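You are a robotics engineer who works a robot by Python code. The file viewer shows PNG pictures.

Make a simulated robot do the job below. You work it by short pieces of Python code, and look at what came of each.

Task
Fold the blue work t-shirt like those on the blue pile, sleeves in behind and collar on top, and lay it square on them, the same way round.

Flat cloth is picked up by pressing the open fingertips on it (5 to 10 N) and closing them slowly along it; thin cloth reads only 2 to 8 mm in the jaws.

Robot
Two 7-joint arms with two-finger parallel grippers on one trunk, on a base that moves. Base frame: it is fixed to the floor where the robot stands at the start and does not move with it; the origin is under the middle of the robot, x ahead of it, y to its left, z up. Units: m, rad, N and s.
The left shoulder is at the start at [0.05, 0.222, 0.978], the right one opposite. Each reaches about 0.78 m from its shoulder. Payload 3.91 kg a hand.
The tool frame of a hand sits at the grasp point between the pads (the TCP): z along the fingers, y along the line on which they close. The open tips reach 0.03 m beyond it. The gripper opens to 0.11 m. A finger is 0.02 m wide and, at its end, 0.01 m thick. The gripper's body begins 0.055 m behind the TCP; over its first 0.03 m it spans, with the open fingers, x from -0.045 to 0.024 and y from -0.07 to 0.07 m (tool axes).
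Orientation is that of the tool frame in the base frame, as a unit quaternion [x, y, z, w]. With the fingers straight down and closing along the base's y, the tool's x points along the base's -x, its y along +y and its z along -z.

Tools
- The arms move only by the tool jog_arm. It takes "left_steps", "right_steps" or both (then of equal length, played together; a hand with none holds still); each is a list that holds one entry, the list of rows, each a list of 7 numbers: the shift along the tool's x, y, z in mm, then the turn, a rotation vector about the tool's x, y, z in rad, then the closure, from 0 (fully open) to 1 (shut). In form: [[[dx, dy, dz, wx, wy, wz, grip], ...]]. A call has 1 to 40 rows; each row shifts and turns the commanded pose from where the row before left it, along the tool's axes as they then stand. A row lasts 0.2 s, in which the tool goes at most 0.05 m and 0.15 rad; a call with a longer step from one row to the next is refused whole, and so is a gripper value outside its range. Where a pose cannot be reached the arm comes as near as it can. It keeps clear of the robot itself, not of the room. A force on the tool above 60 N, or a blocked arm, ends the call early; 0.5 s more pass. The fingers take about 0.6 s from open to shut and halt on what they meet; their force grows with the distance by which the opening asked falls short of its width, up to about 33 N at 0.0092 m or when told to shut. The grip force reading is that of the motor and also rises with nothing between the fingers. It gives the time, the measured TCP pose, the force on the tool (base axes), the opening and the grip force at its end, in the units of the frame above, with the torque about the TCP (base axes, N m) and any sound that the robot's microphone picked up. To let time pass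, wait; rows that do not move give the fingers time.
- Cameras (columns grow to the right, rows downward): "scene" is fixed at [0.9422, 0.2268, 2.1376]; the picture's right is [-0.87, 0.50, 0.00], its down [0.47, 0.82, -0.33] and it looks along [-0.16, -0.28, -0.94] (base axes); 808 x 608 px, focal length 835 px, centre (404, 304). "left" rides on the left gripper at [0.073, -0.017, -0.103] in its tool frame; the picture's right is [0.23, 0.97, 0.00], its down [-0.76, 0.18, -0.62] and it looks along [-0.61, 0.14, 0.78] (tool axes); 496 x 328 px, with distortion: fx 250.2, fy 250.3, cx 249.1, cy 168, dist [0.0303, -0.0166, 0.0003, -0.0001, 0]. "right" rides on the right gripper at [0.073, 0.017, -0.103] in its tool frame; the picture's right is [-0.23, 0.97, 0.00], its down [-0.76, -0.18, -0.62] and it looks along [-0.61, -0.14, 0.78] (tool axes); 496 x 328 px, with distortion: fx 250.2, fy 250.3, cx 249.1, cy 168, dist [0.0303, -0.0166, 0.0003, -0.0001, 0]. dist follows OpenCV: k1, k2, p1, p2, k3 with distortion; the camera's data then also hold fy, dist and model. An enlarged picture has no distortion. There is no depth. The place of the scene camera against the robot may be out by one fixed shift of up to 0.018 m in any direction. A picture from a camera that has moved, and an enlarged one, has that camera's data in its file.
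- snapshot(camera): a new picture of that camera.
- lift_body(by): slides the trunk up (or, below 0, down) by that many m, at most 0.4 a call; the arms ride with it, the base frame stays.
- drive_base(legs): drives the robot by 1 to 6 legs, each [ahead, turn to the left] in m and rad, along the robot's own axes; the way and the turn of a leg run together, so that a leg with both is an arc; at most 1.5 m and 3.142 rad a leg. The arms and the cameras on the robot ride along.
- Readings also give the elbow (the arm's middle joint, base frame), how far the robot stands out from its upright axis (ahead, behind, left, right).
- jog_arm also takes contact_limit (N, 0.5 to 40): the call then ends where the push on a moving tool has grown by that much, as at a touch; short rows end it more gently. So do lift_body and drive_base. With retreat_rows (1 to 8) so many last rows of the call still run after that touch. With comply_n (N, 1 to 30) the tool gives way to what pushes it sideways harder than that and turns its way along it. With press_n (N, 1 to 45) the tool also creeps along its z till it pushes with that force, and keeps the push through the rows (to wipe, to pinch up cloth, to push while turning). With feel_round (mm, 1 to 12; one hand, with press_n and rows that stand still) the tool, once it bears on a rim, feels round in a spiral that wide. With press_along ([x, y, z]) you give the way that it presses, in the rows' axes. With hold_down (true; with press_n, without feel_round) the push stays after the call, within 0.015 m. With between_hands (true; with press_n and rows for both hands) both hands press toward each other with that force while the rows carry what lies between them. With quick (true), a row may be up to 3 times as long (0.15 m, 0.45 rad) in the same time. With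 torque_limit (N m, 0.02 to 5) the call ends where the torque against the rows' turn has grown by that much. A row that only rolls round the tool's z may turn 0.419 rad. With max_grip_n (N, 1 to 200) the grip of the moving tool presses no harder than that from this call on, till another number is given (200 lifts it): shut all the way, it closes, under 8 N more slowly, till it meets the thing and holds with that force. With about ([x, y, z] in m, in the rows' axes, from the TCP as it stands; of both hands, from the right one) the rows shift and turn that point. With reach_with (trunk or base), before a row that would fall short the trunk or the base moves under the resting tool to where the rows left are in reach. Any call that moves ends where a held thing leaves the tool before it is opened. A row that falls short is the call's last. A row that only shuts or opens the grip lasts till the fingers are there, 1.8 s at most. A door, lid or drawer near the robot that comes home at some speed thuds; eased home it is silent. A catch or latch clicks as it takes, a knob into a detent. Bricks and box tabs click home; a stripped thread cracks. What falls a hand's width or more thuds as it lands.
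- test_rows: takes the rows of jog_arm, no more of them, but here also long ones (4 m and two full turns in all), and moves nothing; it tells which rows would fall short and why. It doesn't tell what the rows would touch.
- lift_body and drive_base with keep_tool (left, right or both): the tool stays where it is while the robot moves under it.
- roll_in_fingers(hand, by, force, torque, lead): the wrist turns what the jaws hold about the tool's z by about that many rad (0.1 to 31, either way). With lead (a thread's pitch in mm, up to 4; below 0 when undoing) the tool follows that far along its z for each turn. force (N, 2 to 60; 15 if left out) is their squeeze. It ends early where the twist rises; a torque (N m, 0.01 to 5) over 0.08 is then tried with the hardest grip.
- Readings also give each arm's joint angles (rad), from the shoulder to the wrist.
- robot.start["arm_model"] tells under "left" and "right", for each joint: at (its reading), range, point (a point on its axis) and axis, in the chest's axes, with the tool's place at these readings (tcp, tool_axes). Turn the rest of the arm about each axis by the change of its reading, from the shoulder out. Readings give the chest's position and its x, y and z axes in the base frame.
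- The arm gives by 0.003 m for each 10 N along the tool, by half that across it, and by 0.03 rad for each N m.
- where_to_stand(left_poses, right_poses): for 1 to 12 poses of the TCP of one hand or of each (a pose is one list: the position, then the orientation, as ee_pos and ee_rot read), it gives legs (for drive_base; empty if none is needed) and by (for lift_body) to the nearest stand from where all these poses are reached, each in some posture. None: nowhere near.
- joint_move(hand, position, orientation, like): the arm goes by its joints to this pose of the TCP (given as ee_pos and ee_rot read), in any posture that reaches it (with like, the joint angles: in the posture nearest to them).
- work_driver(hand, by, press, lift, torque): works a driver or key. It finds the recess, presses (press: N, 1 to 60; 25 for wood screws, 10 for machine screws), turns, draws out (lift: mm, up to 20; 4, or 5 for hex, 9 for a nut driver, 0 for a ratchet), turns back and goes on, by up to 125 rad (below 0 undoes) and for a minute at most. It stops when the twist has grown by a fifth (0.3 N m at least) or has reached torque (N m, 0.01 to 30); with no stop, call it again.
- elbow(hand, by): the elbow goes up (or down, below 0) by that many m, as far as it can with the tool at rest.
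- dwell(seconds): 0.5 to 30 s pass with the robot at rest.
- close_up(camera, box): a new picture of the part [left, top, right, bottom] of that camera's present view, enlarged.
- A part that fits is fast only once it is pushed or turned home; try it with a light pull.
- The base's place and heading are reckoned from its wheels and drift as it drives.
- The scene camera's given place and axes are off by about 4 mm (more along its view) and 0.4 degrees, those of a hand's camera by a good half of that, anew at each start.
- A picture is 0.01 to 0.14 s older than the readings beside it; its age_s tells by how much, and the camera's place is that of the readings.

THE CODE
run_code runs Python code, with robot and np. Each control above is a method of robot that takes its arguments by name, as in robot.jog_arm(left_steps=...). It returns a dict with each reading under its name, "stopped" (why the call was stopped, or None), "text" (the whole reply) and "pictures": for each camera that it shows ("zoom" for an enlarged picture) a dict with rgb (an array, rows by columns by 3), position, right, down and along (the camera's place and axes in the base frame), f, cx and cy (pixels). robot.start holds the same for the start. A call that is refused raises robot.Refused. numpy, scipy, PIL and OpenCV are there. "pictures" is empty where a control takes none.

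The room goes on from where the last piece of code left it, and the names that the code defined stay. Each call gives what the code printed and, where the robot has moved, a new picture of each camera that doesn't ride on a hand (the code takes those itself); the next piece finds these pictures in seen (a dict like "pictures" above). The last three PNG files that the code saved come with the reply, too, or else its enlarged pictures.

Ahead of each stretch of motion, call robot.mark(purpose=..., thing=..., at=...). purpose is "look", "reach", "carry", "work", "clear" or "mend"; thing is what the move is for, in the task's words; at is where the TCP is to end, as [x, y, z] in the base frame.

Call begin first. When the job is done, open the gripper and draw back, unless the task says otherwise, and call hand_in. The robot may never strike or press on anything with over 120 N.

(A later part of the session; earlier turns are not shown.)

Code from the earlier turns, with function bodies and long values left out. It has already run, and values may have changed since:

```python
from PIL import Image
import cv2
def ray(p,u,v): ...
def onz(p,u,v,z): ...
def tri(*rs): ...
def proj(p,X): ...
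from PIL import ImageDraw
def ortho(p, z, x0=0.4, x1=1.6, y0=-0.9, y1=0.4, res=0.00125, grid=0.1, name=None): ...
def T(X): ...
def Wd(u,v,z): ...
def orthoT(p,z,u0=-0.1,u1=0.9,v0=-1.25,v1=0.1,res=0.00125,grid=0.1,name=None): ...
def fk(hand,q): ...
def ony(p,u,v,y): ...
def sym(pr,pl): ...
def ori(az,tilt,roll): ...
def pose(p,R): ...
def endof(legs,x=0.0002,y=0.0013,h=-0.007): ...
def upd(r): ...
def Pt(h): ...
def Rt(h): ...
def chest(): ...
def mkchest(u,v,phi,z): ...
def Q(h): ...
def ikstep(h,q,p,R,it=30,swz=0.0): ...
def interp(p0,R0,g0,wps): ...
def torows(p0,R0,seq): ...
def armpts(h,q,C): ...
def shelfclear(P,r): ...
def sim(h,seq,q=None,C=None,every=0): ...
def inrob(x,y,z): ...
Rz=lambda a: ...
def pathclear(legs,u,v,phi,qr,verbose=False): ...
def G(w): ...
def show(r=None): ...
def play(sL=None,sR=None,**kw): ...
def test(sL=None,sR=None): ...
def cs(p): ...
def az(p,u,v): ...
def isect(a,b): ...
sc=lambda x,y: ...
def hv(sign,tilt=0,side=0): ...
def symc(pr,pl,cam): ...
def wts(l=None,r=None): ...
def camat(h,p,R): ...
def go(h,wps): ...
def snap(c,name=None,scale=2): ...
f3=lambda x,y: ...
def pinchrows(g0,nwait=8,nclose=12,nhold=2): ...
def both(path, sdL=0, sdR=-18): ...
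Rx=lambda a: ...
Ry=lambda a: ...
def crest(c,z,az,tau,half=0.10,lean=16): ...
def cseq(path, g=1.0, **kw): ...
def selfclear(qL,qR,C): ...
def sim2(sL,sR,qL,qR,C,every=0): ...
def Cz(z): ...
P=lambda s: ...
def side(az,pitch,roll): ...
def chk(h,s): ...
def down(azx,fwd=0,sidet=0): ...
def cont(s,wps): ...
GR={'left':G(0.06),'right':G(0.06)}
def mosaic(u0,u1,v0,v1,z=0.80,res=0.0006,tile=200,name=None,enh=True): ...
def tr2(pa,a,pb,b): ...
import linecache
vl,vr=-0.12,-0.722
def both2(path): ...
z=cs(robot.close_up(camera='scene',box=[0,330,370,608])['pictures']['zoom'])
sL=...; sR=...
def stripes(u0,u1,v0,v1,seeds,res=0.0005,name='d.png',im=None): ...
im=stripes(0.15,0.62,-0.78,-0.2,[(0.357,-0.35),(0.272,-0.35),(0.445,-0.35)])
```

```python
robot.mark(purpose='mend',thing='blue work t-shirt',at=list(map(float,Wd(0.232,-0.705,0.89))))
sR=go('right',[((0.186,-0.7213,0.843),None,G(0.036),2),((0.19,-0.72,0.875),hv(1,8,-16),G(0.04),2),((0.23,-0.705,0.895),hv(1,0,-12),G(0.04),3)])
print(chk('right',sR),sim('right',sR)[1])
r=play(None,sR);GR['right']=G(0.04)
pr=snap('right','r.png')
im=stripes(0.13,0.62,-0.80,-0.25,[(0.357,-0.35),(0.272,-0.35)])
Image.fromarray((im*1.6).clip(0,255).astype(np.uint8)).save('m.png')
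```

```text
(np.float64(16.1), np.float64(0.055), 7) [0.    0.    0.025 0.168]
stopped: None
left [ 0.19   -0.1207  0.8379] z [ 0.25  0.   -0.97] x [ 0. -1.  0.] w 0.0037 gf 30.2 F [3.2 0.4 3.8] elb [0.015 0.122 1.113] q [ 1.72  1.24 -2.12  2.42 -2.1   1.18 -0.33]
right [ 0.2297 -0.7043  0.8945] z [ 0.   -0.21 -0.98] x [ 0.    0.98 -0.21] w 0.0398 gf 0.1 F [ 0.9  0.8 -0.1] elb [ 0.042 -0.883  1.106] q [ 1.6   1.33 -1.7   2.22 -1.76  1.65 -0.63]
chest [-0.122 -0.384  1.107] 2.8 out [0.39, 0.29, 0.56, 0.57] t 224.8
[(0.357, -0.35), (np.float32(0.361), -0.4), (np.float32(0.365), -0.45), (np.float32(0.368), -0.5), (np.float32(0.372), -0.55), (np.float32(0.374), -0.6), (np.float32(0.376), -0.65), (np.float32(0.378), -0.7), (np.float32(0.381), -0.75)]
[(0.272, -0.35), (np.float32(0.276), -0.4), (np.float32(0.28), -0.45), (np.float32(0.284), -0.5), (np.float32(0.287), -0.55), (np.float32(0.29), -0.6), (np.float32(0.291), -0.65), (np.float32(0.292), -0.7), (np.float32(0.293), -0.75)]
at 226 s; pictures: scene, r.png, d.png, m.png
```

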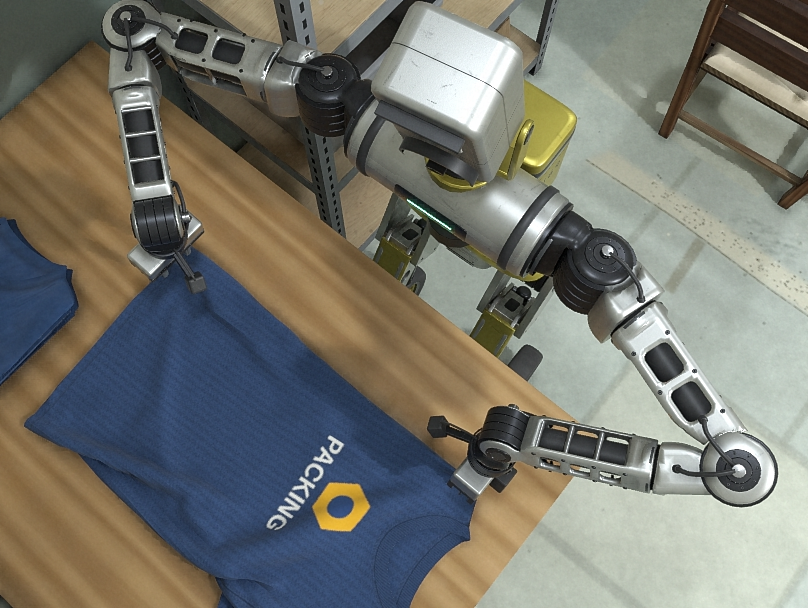

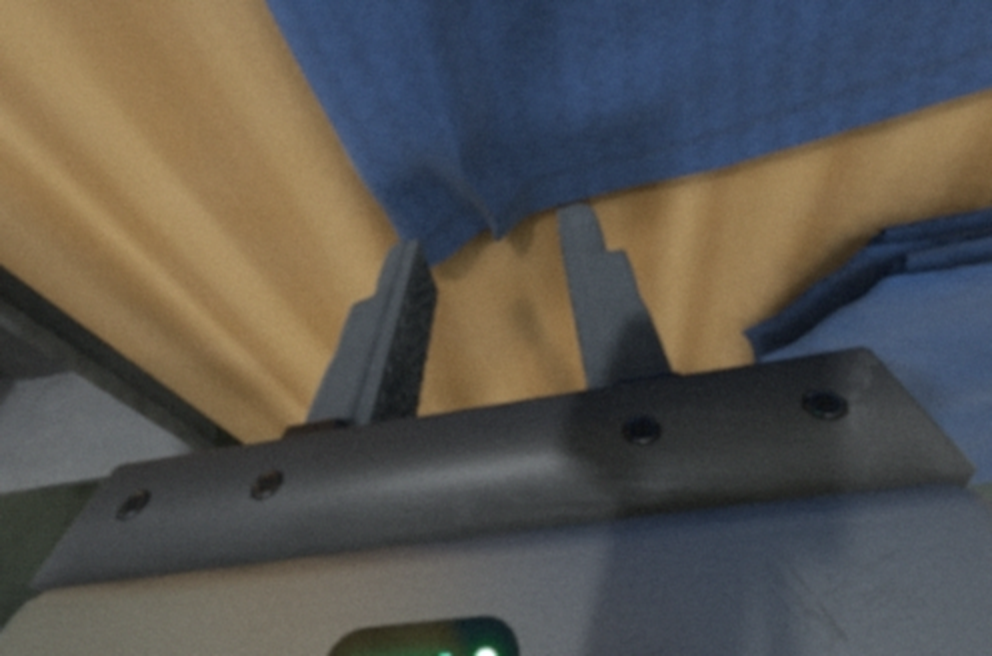

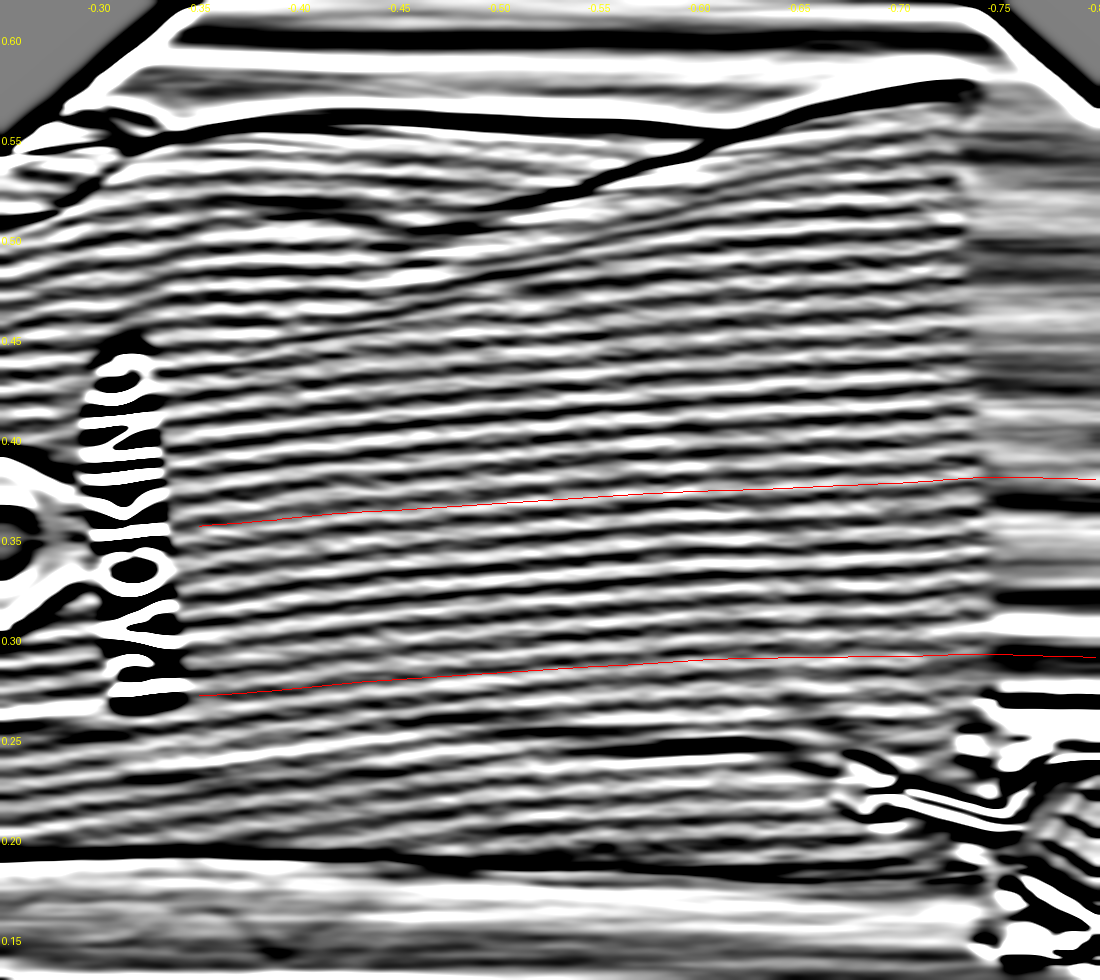

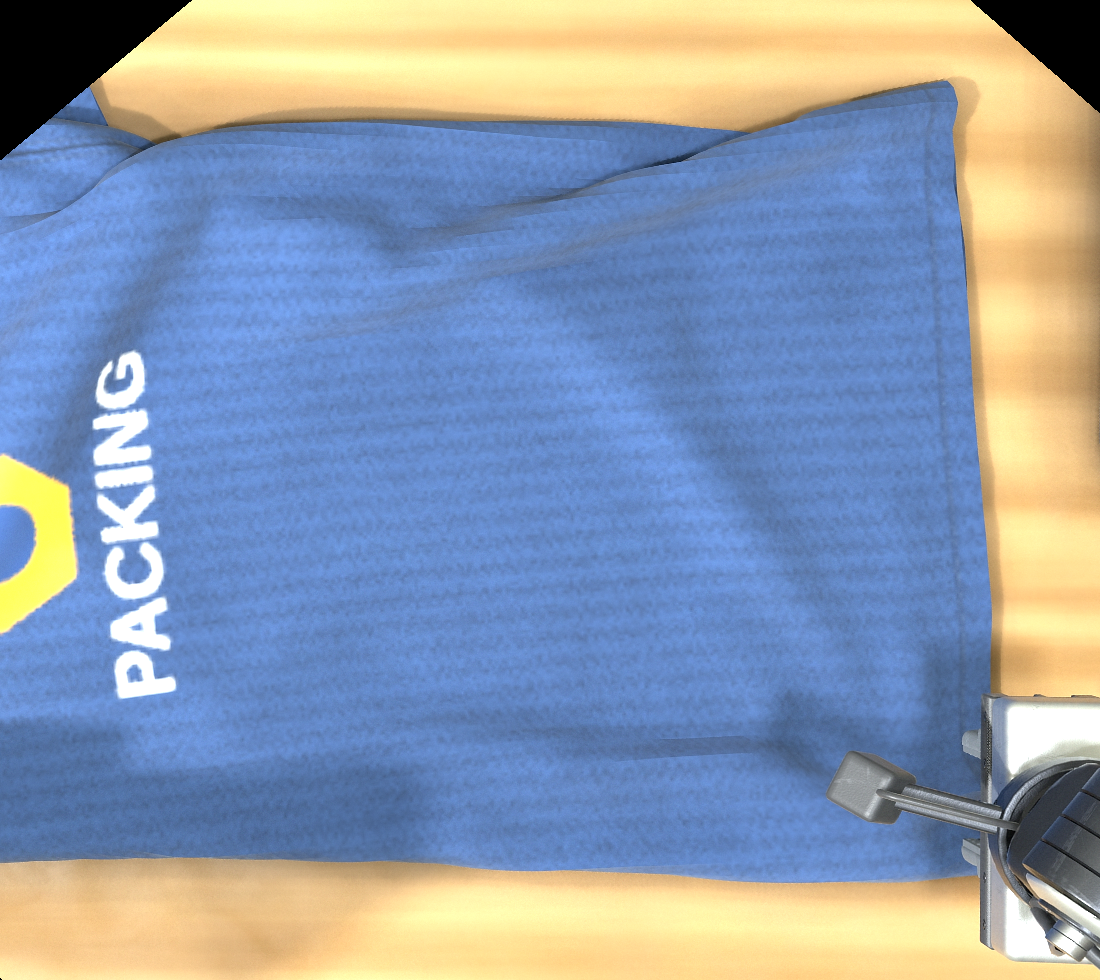

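```python
z2=robot.close_up(camera='right',box=[150,30,350,162])['pictures']['zoom'];Image.fromarray((z2['rgb']*1.8).clip(0,255).astype(np.uint8)).resize((1240,820),Image.LANCZOS).save('z2.png')
pp=dict(pr);pp['rgb']=(pr['rgb']*1.7).clip(0,255).astype(np.uint8)
orthoT(pp,0.807,0.13,0.42,-0.82,-0.62,0.0003,0.02,'o.png');
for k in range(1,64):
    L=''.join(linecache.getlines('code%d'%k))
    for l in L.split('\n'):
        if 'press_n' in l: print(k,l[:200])
```

```text
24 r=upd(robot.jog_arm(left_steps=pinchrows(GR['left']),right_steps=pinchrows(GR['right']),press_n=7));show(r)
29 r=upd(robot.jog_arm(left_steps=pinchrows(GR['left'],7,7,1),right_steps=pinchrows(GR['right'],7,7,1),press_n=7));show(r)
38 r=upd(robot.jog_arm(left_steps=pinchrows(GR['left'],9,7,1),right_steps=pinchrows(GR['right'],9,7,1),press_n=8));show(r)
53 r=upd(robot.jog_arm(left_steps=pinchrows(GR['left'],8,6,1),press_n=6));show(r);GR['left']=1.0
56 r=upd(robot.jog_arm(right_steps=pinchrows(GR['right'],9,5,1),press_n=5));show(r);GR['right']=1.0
at 226 s; pictures: z2.png, o.png
```

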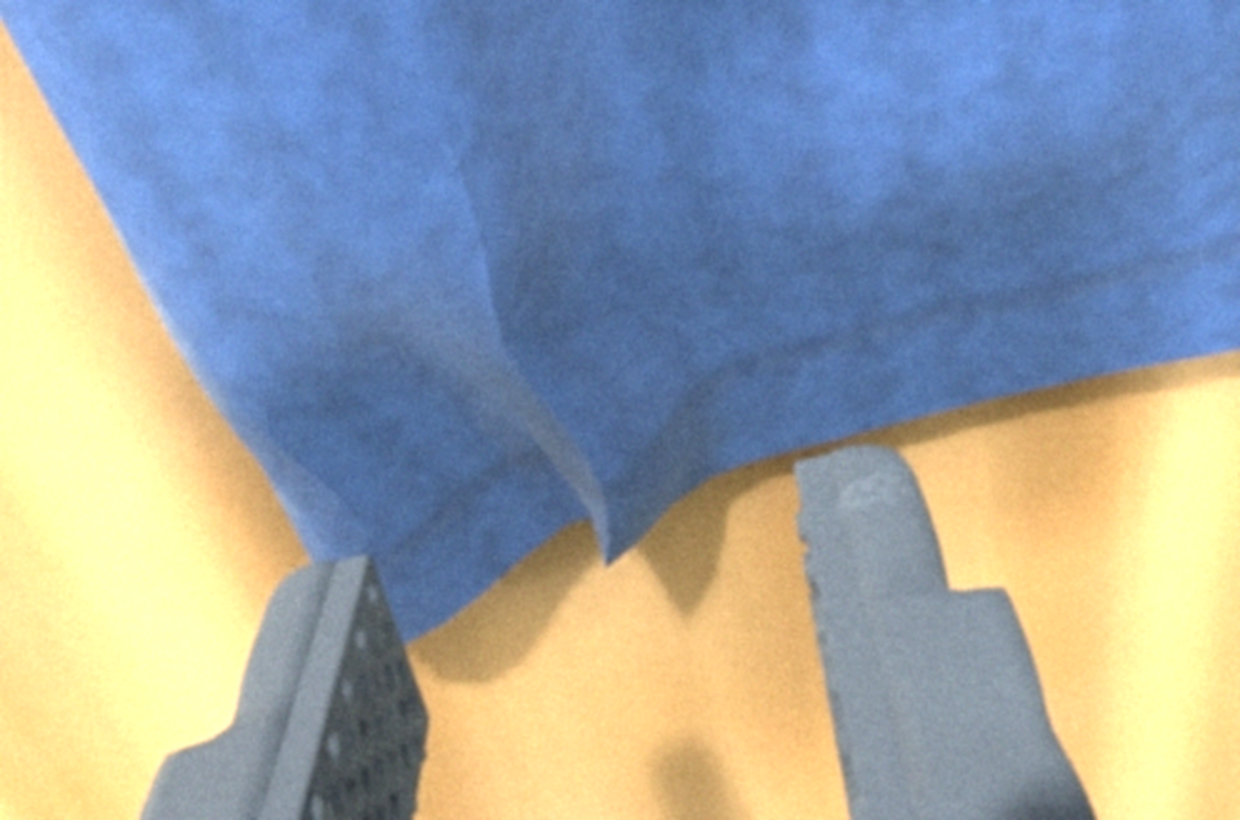

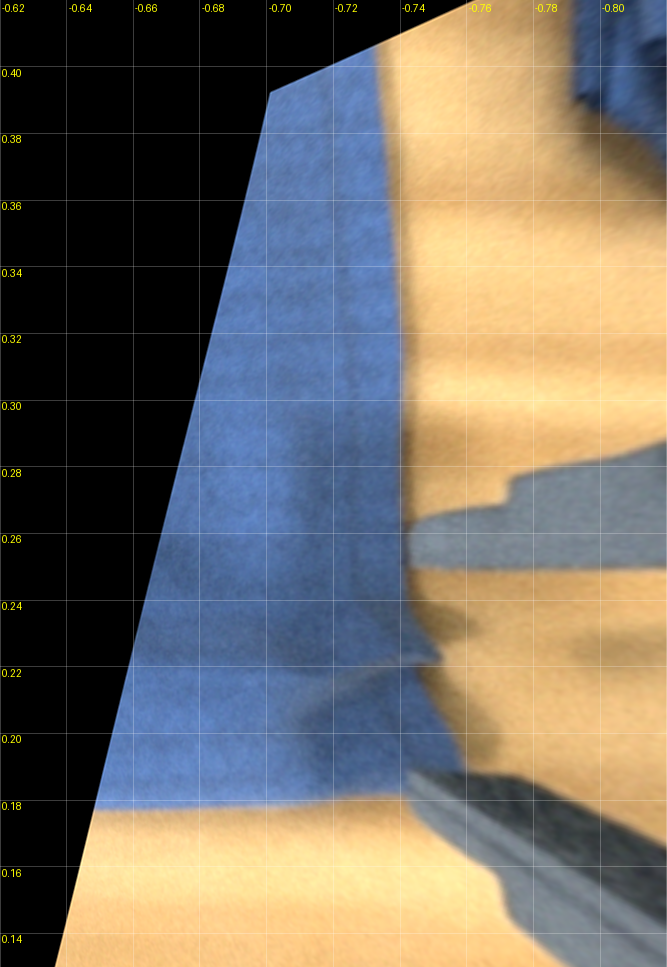

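```python
robot.mark(purpose='mend',thing='blue work t-shirt',at=list(map(float,Wd(0.236,-0.716,0.8385))))
sR=go('right',[((0.236,-0.716,0.855),None,G(0.042),3),((0.236,-0.716,0.8385),None,None,3),((0.236,-0.716,0.8385),None,None,2)])
r=play(None,sR);GR['right']=G(0.042)
pr=snap('right','r.png')
```

```text
stopped: None
left [ 0.19   -0.1206  0.8378] z [ 0.25  0.   -0.97] x [ 0. -1.  0.] w 0.0037 gf 30.4 F [3.3 0.2 3.8] elb [0.015 0.122 1.112] q [ 1.72  1.24 -2.12  2.42 -2.1   1.18 -0.33]
right [ 0.2358 -0.7168  0.8379] z [ 0.   -0.21 -0.98] x [ 0.01  0.98 -0.21] w 0.0428 gf 0.0 F [-1.2  1.1  3. ] elb [ 0.046 -0.882  1.097] q [ 1.52  1.32 -1.82  2.14 -1.88  1.49 -0.65]
chest [-0.122 -0.384  1.106] 2.8 out [0.4, 0.29, 0.56, 0.57] t 227.8
at 228 s; pictures: scene, r.png
```

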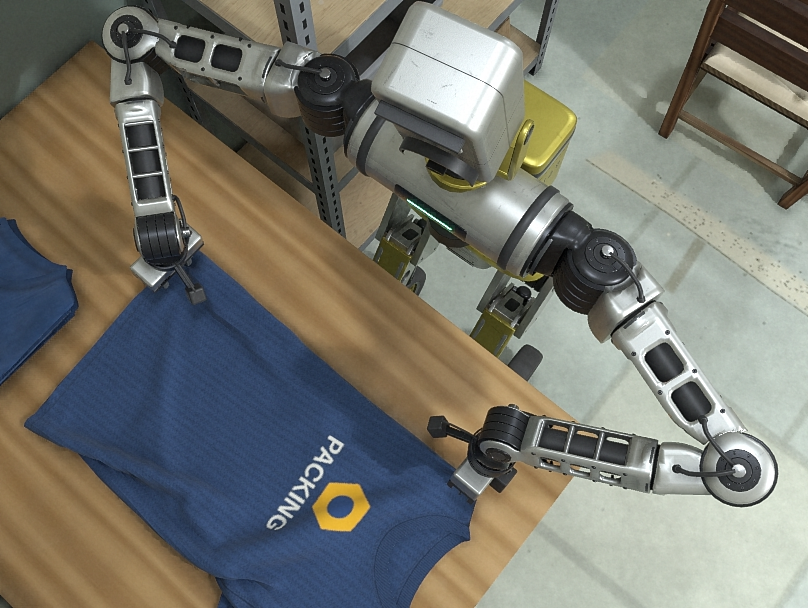

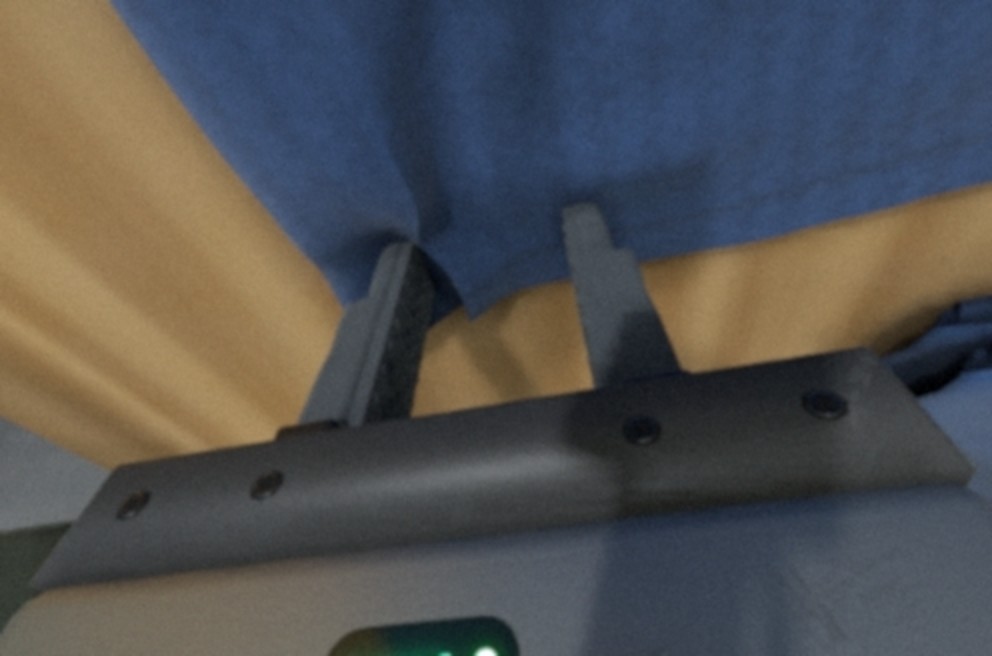

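```python
r=upd(robot.jog_arm(right_steps=pinchrows(GR['right'],0,5,1),max_grip_n=25));show(r);GR['right']=1
pr=snap('right','r.png')
z2=robot.close_up(camera='right',box=[150,30,350,162])['pictures']['zoom'];Image.fromarray((z2['rgb']*1.8).clip(0,255).astype(np.uint8)).resize((1240,820),Image.LANCZOS).save('z2.png')
```

```text
stopped: None
left [ 0.19   -0.1206  0.8379] z [ 0.25  0.   -0.97] x [ 0. -1.  0.] w 0.0037 gf 30.4 F [3.3 0.2 4. ] elb [0.015 0.122 1.112] q [ 1.72  1.24 -2.12  2.42 -2.1   1.18 -0.33]
right [ 0.2357 -0.7162  0.838 ] z [-0.   -0.21 -0.98] x [ 0.01  0.98 -0.21] w 0.0022 gf 33.3 F [-0.6  0.9  1.6] elb [ 0.046 -0.882  1.097] q [ 1.52  1.32 -1.82  2.14 -1.88  1.49 -0.65]
chest [-0.122 -0.384  1.106] 2.8 out [0.4, 0.29, 0.56, 0.57] t 230.2
at 230 s; pictures: scene, r.png, z2.png
```

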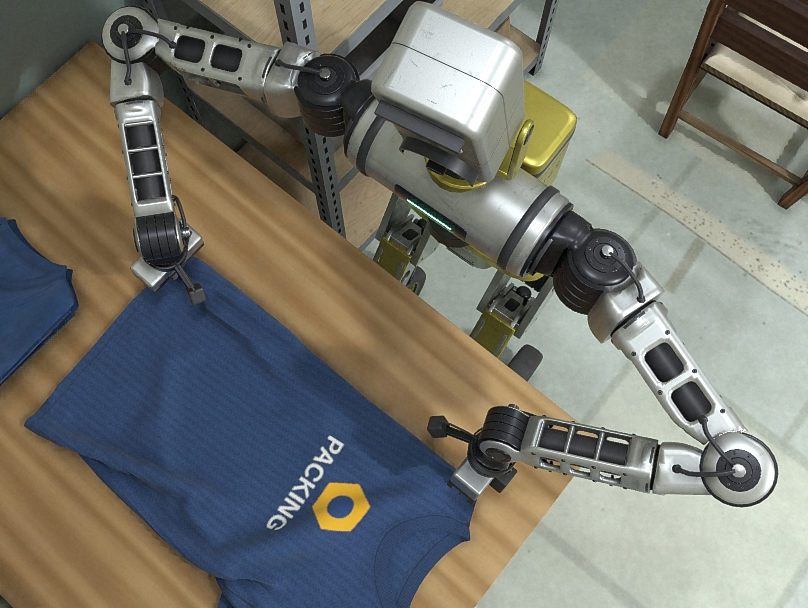

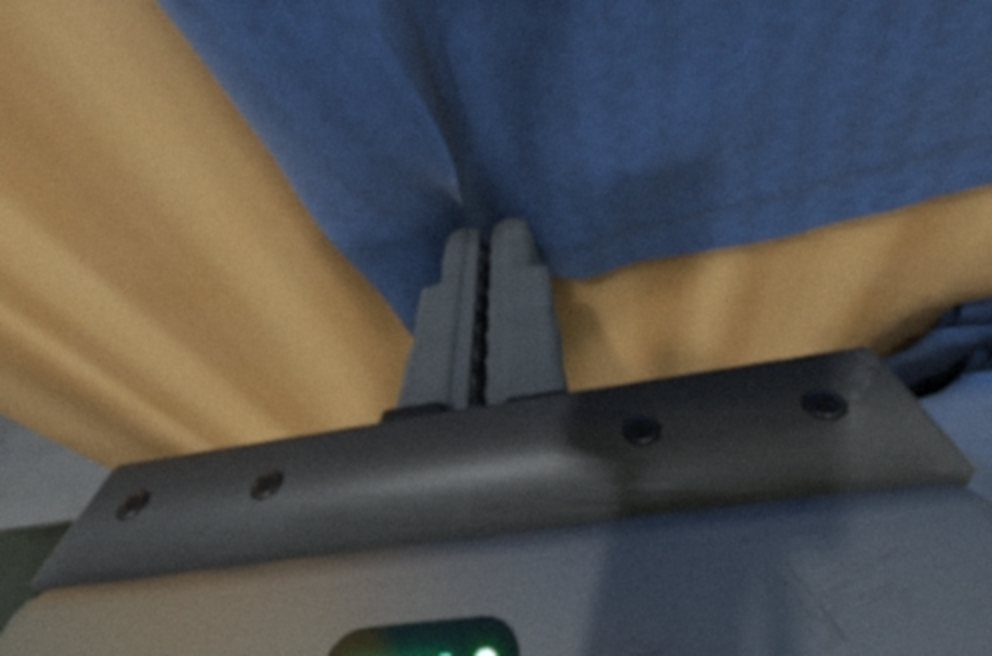

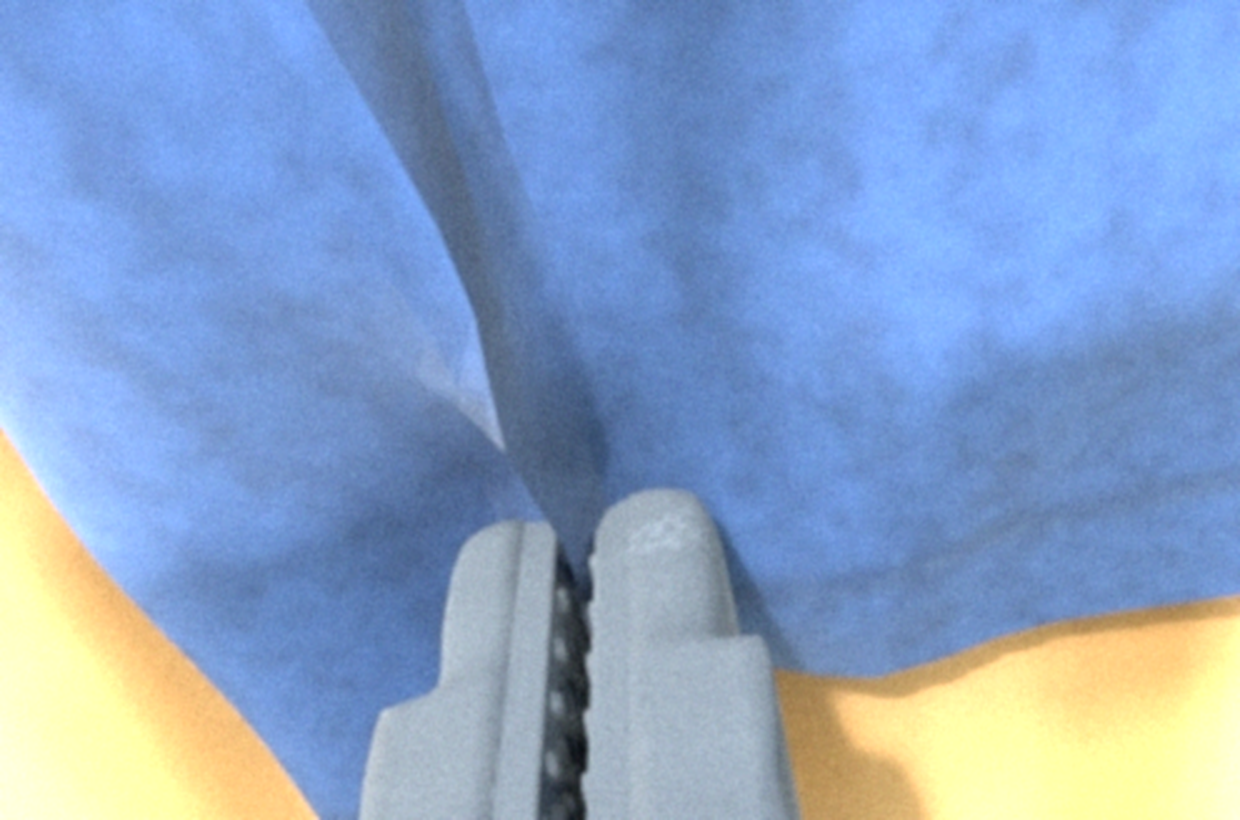

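```python
robot.mark(purpose='mend',thing='blue work t-shirt',at=list(map(float,Wd(0.18,-0.725,0.89))))
sR=go('right',[((0.228,-0.718,0.875),None,None,3),((0.18,-0.725,0.895),hv(1,0,-16),None,5)])
print(sim('right',sR)[1])
r=play(None,sR)
pr=snap('right','r.png')
im=stripes(0.10,0.62,-0.80,-0.25,[(0.35,-0.35)])
Image.fromarray((im*1.6).clip(0,255).astype(np.uint8)).save('m.png')
```

```text
[0.    0.    0.028 0.186]
stopped: None
left [ 0.1901 -0.1206  0.8378] z [ 0.25  0.   -0.97] x [ 0. -1.  0.] w 0.0037 gf 30.5 F [2.2 0.5 3.9] elb [0.015 0.122 1.112] q [ 1.72  1.24 -2.12  2.42 -2.1   1.18 -0.33]
right [ 0.1801 -0.7253  0.8948] z [ 0.   -0.27 -0.96] x [-0.    0.96 -0.27] w 0.0022 gf 33.1 F [-0.3  0.9 -0.4] elb [-0.002 -0.896  1.105] q [ 1.6   1.49 -1.73  2.39 -1.82  1.71 -0.62]
chest [-0.122 -0.384  1.106] 2.8 out [0.37, 0.29, 0.56, 0.58] t 232.6
[(0.35, -0.35), (np.float32(0.353), -0.4), (np.float32(0.355), -0.45), (np.float32(0.355), -0.5), (np.float32(0.355), -0.55), (np.float32(0.354), -0.6), (np.float32(0.351), -0.65), (np.float32(0.351), -0.7), (np.float32(0.352), -0.75)]
at 233 s; pictures: scene, r.png, d.png, m.png
```

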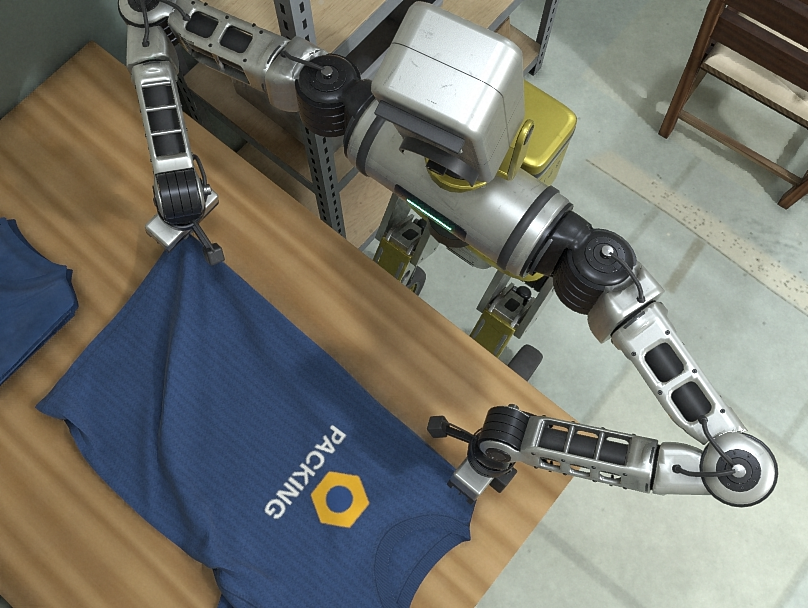

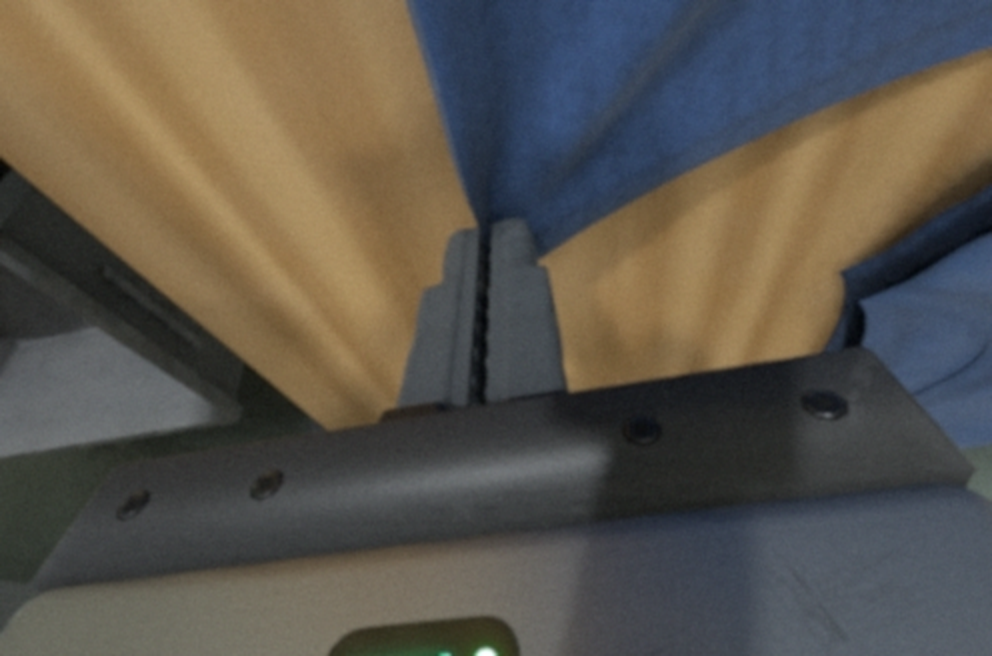

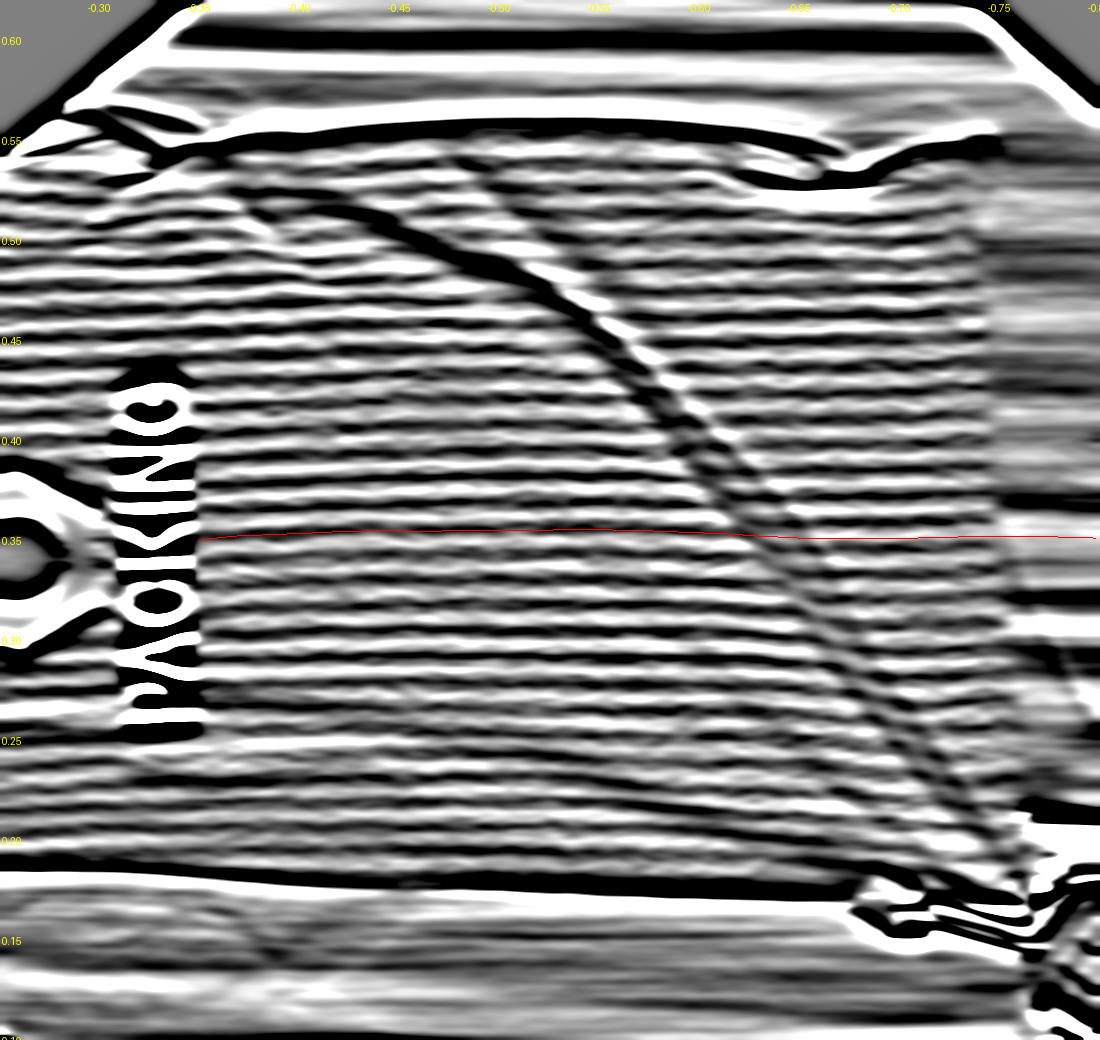

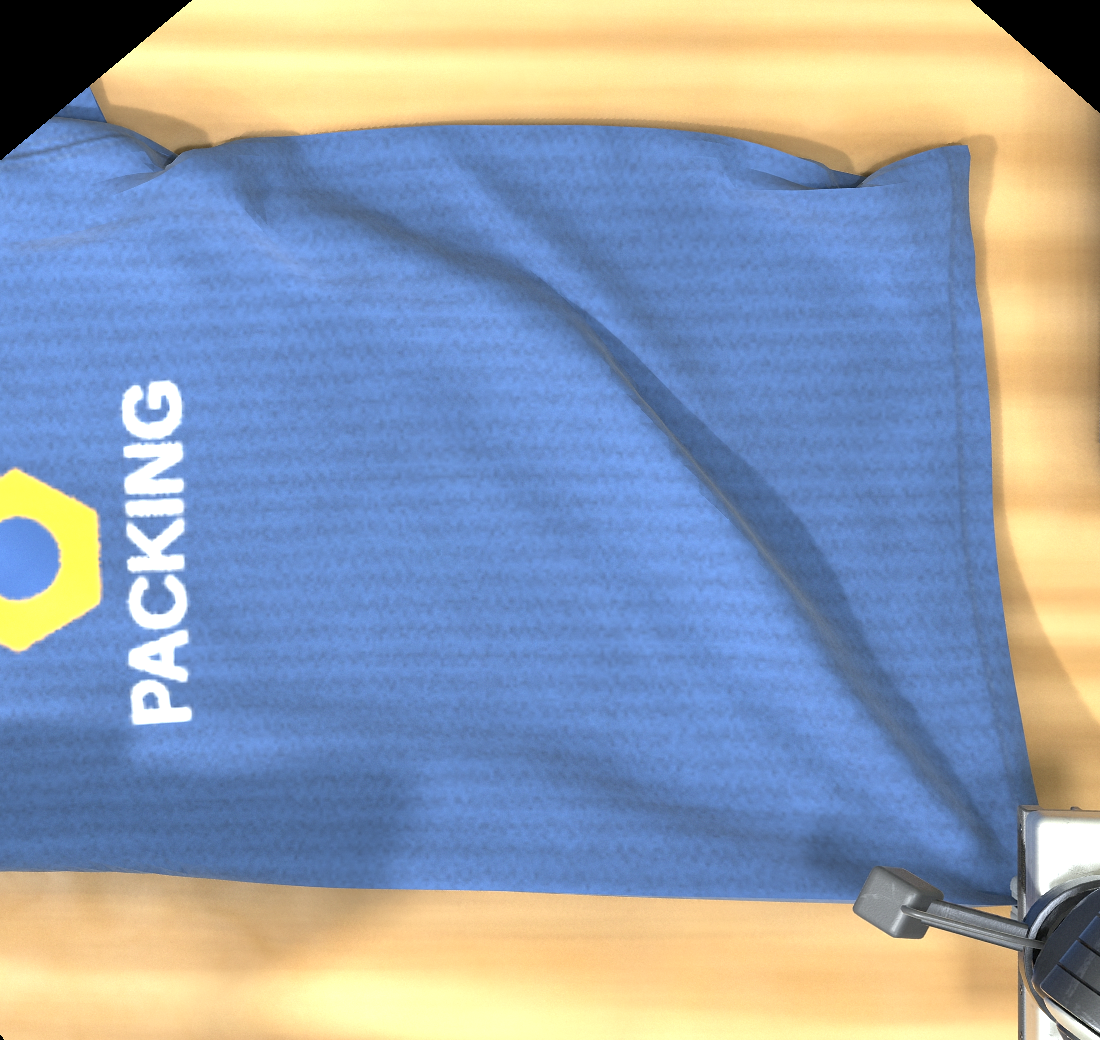

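```python
p0=cs(robot.start['pictures']['scene']);p0=dict(p0);p0['rgb']=(p0['rgb']*1.4).clip(0,255).astype(np.uint8)
orthoT(p0,0.80,-0.1,0.8,-1.0,0.1,0.001,0.1,'o.png')
z3=cs(robot.close_up(camera='scene',box=[20,370,155,471])['pictures']['zoom']);Image.fromarray((z3['rgb']*1.8).clip(0,255).astype(np.uint8)).save('z3.png')
z3=cs(robot.close_up(camera='scene',box=[130,507,265,608])['pictures']['zoom']);Image.fromarray((z3['rgb']*1.8).clip(0,255).astype(np.uint8)).save('z4.png')
```

```text
at 233 s; pictures: o.png, z3.png, z4.png
```

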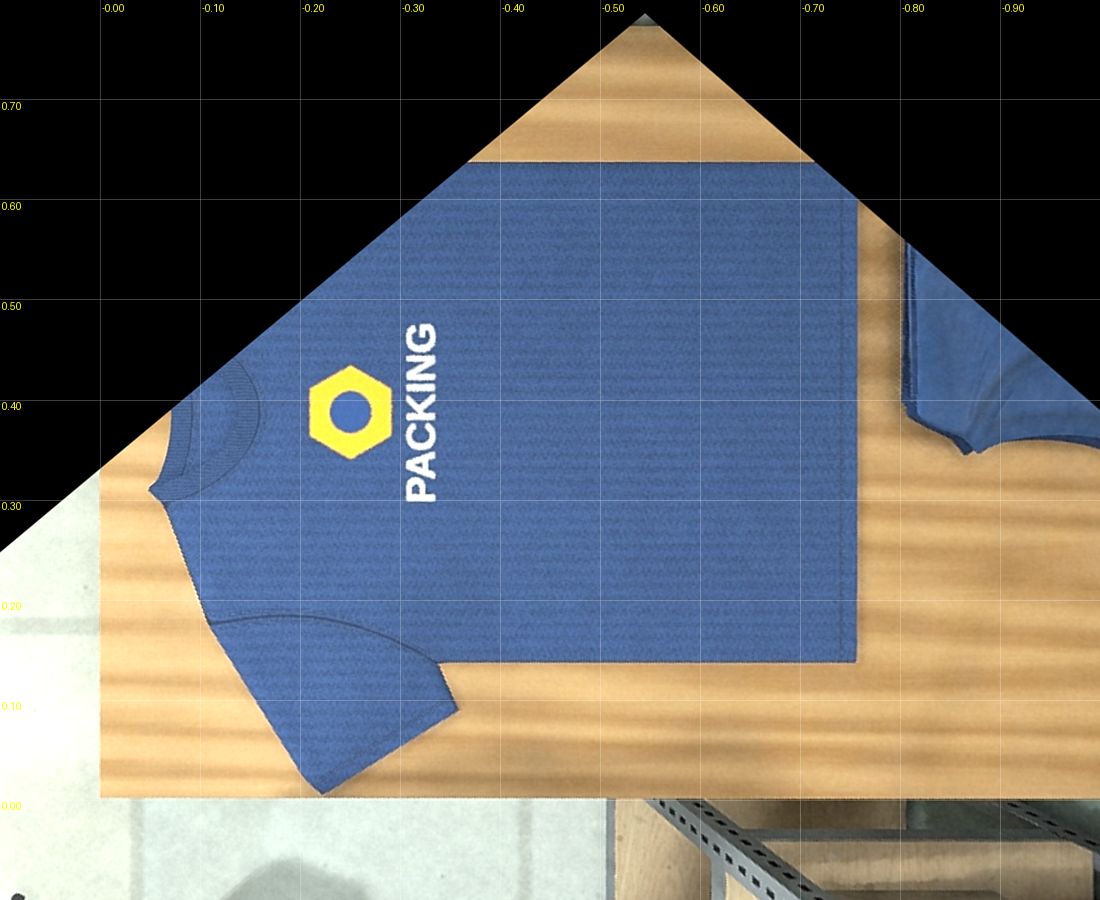

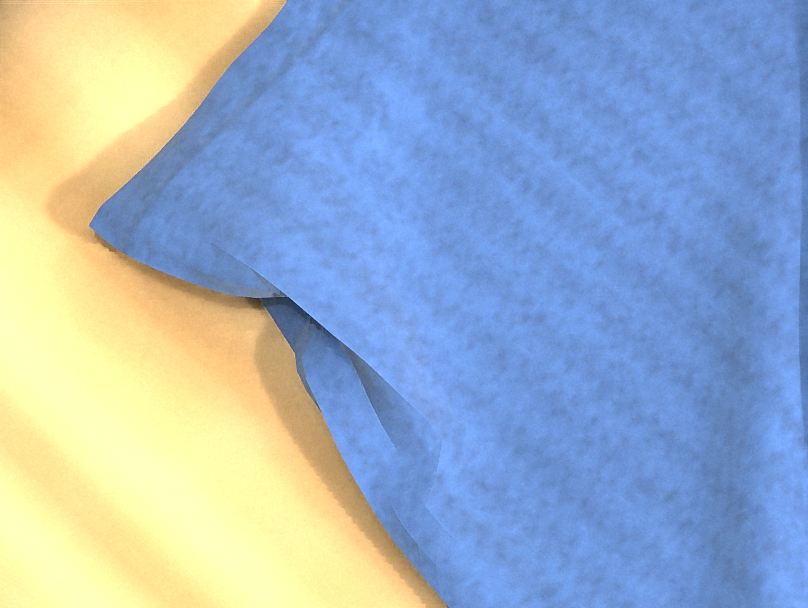

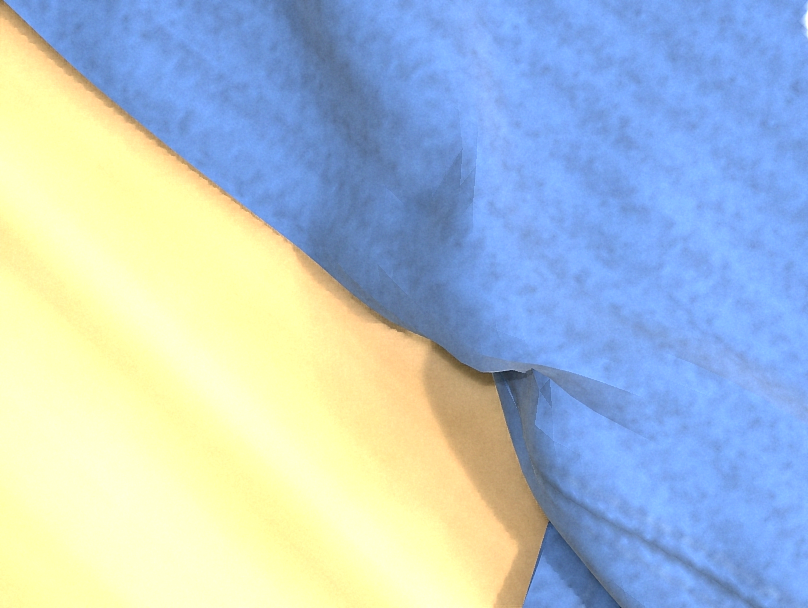

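```python
robot.mark(purpose='mend',thing='blue work t-shirt',at=list(map(float,Wd(0.215,-0.715,0.89))))
sR=go('right',[((0.198,-0.724,0.862),hv(1,0,-14),None,3),((0.203,-0.724,0.842),None,None,2),((0.203,-0.724,0.844),None,G(0.03),2),((0.215,-0.712,0.895),hv(1,-2,-12),G(0.042),3)])
r=play(None,sR);GR['right']=G(0.042)
pr=snap('right','r.png')
im=stripes(0.10,0.62,-0.80,-0.25,[(0.345,-0.35),(0.258,-0.35)])
Image.fromarray((im*1.6).clip(0,255).astype(np.uint8)).save('m.png')
```

```text
stopped: None
left [ 0.1899 -0.1206  0.8376] z [ 0.25  0.   -0.97] x [ 0. -1.  0.] w 0.0037 gf 30.9 F [2.3 0.2 2.8] elb [0.015 0.122 1.112] q [ 1.68  1.24 -2.09  2.42 -2.11  1.18 -0.33]
right [ 0.2149 -0.7117  0.8947] z [-0.03 -0.21 -0.98] x [-0.01  0.98 -0.21] w 0.0423 gf 0.0 F [-1.1  1.4  0.4] elb [ 0.031 -0.888  1.109] q [ 1.6   1.37 -1.71  2.24 -1.74  1.66 -0.66]
chest [-0.122 -0.384  1.109] 2.8 out [0.38, 0.29, 0.56, 0.57] t 235.3
[(0.345, -0.35), (np.float32(0.348), -0.4), (np.float32(0.349), -0.45), (np.float32(0.349), -0.5), (np.float32(0.35), -0.55), (np.float32(0.348), -0.6), (np.float32(0.341), -0.65), (np.float32(0.34), -0.7), (np.float32(0.341), -0.75)]
[(0.258, -0.35), (np.float32(0.258), -0.4), (np.float32(0.258), -0.45), (np.float32(0.258), -0.5), (np.float32(0.257), -0.55), (np.float32(0.257), -0.6), (np.float32(0.255), -0.65), (np.float32(0.25), -0.7), (np.float32(0.247), -0.75)]
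at 235 s; pictures: scene, r.png, d.png, m.png
```

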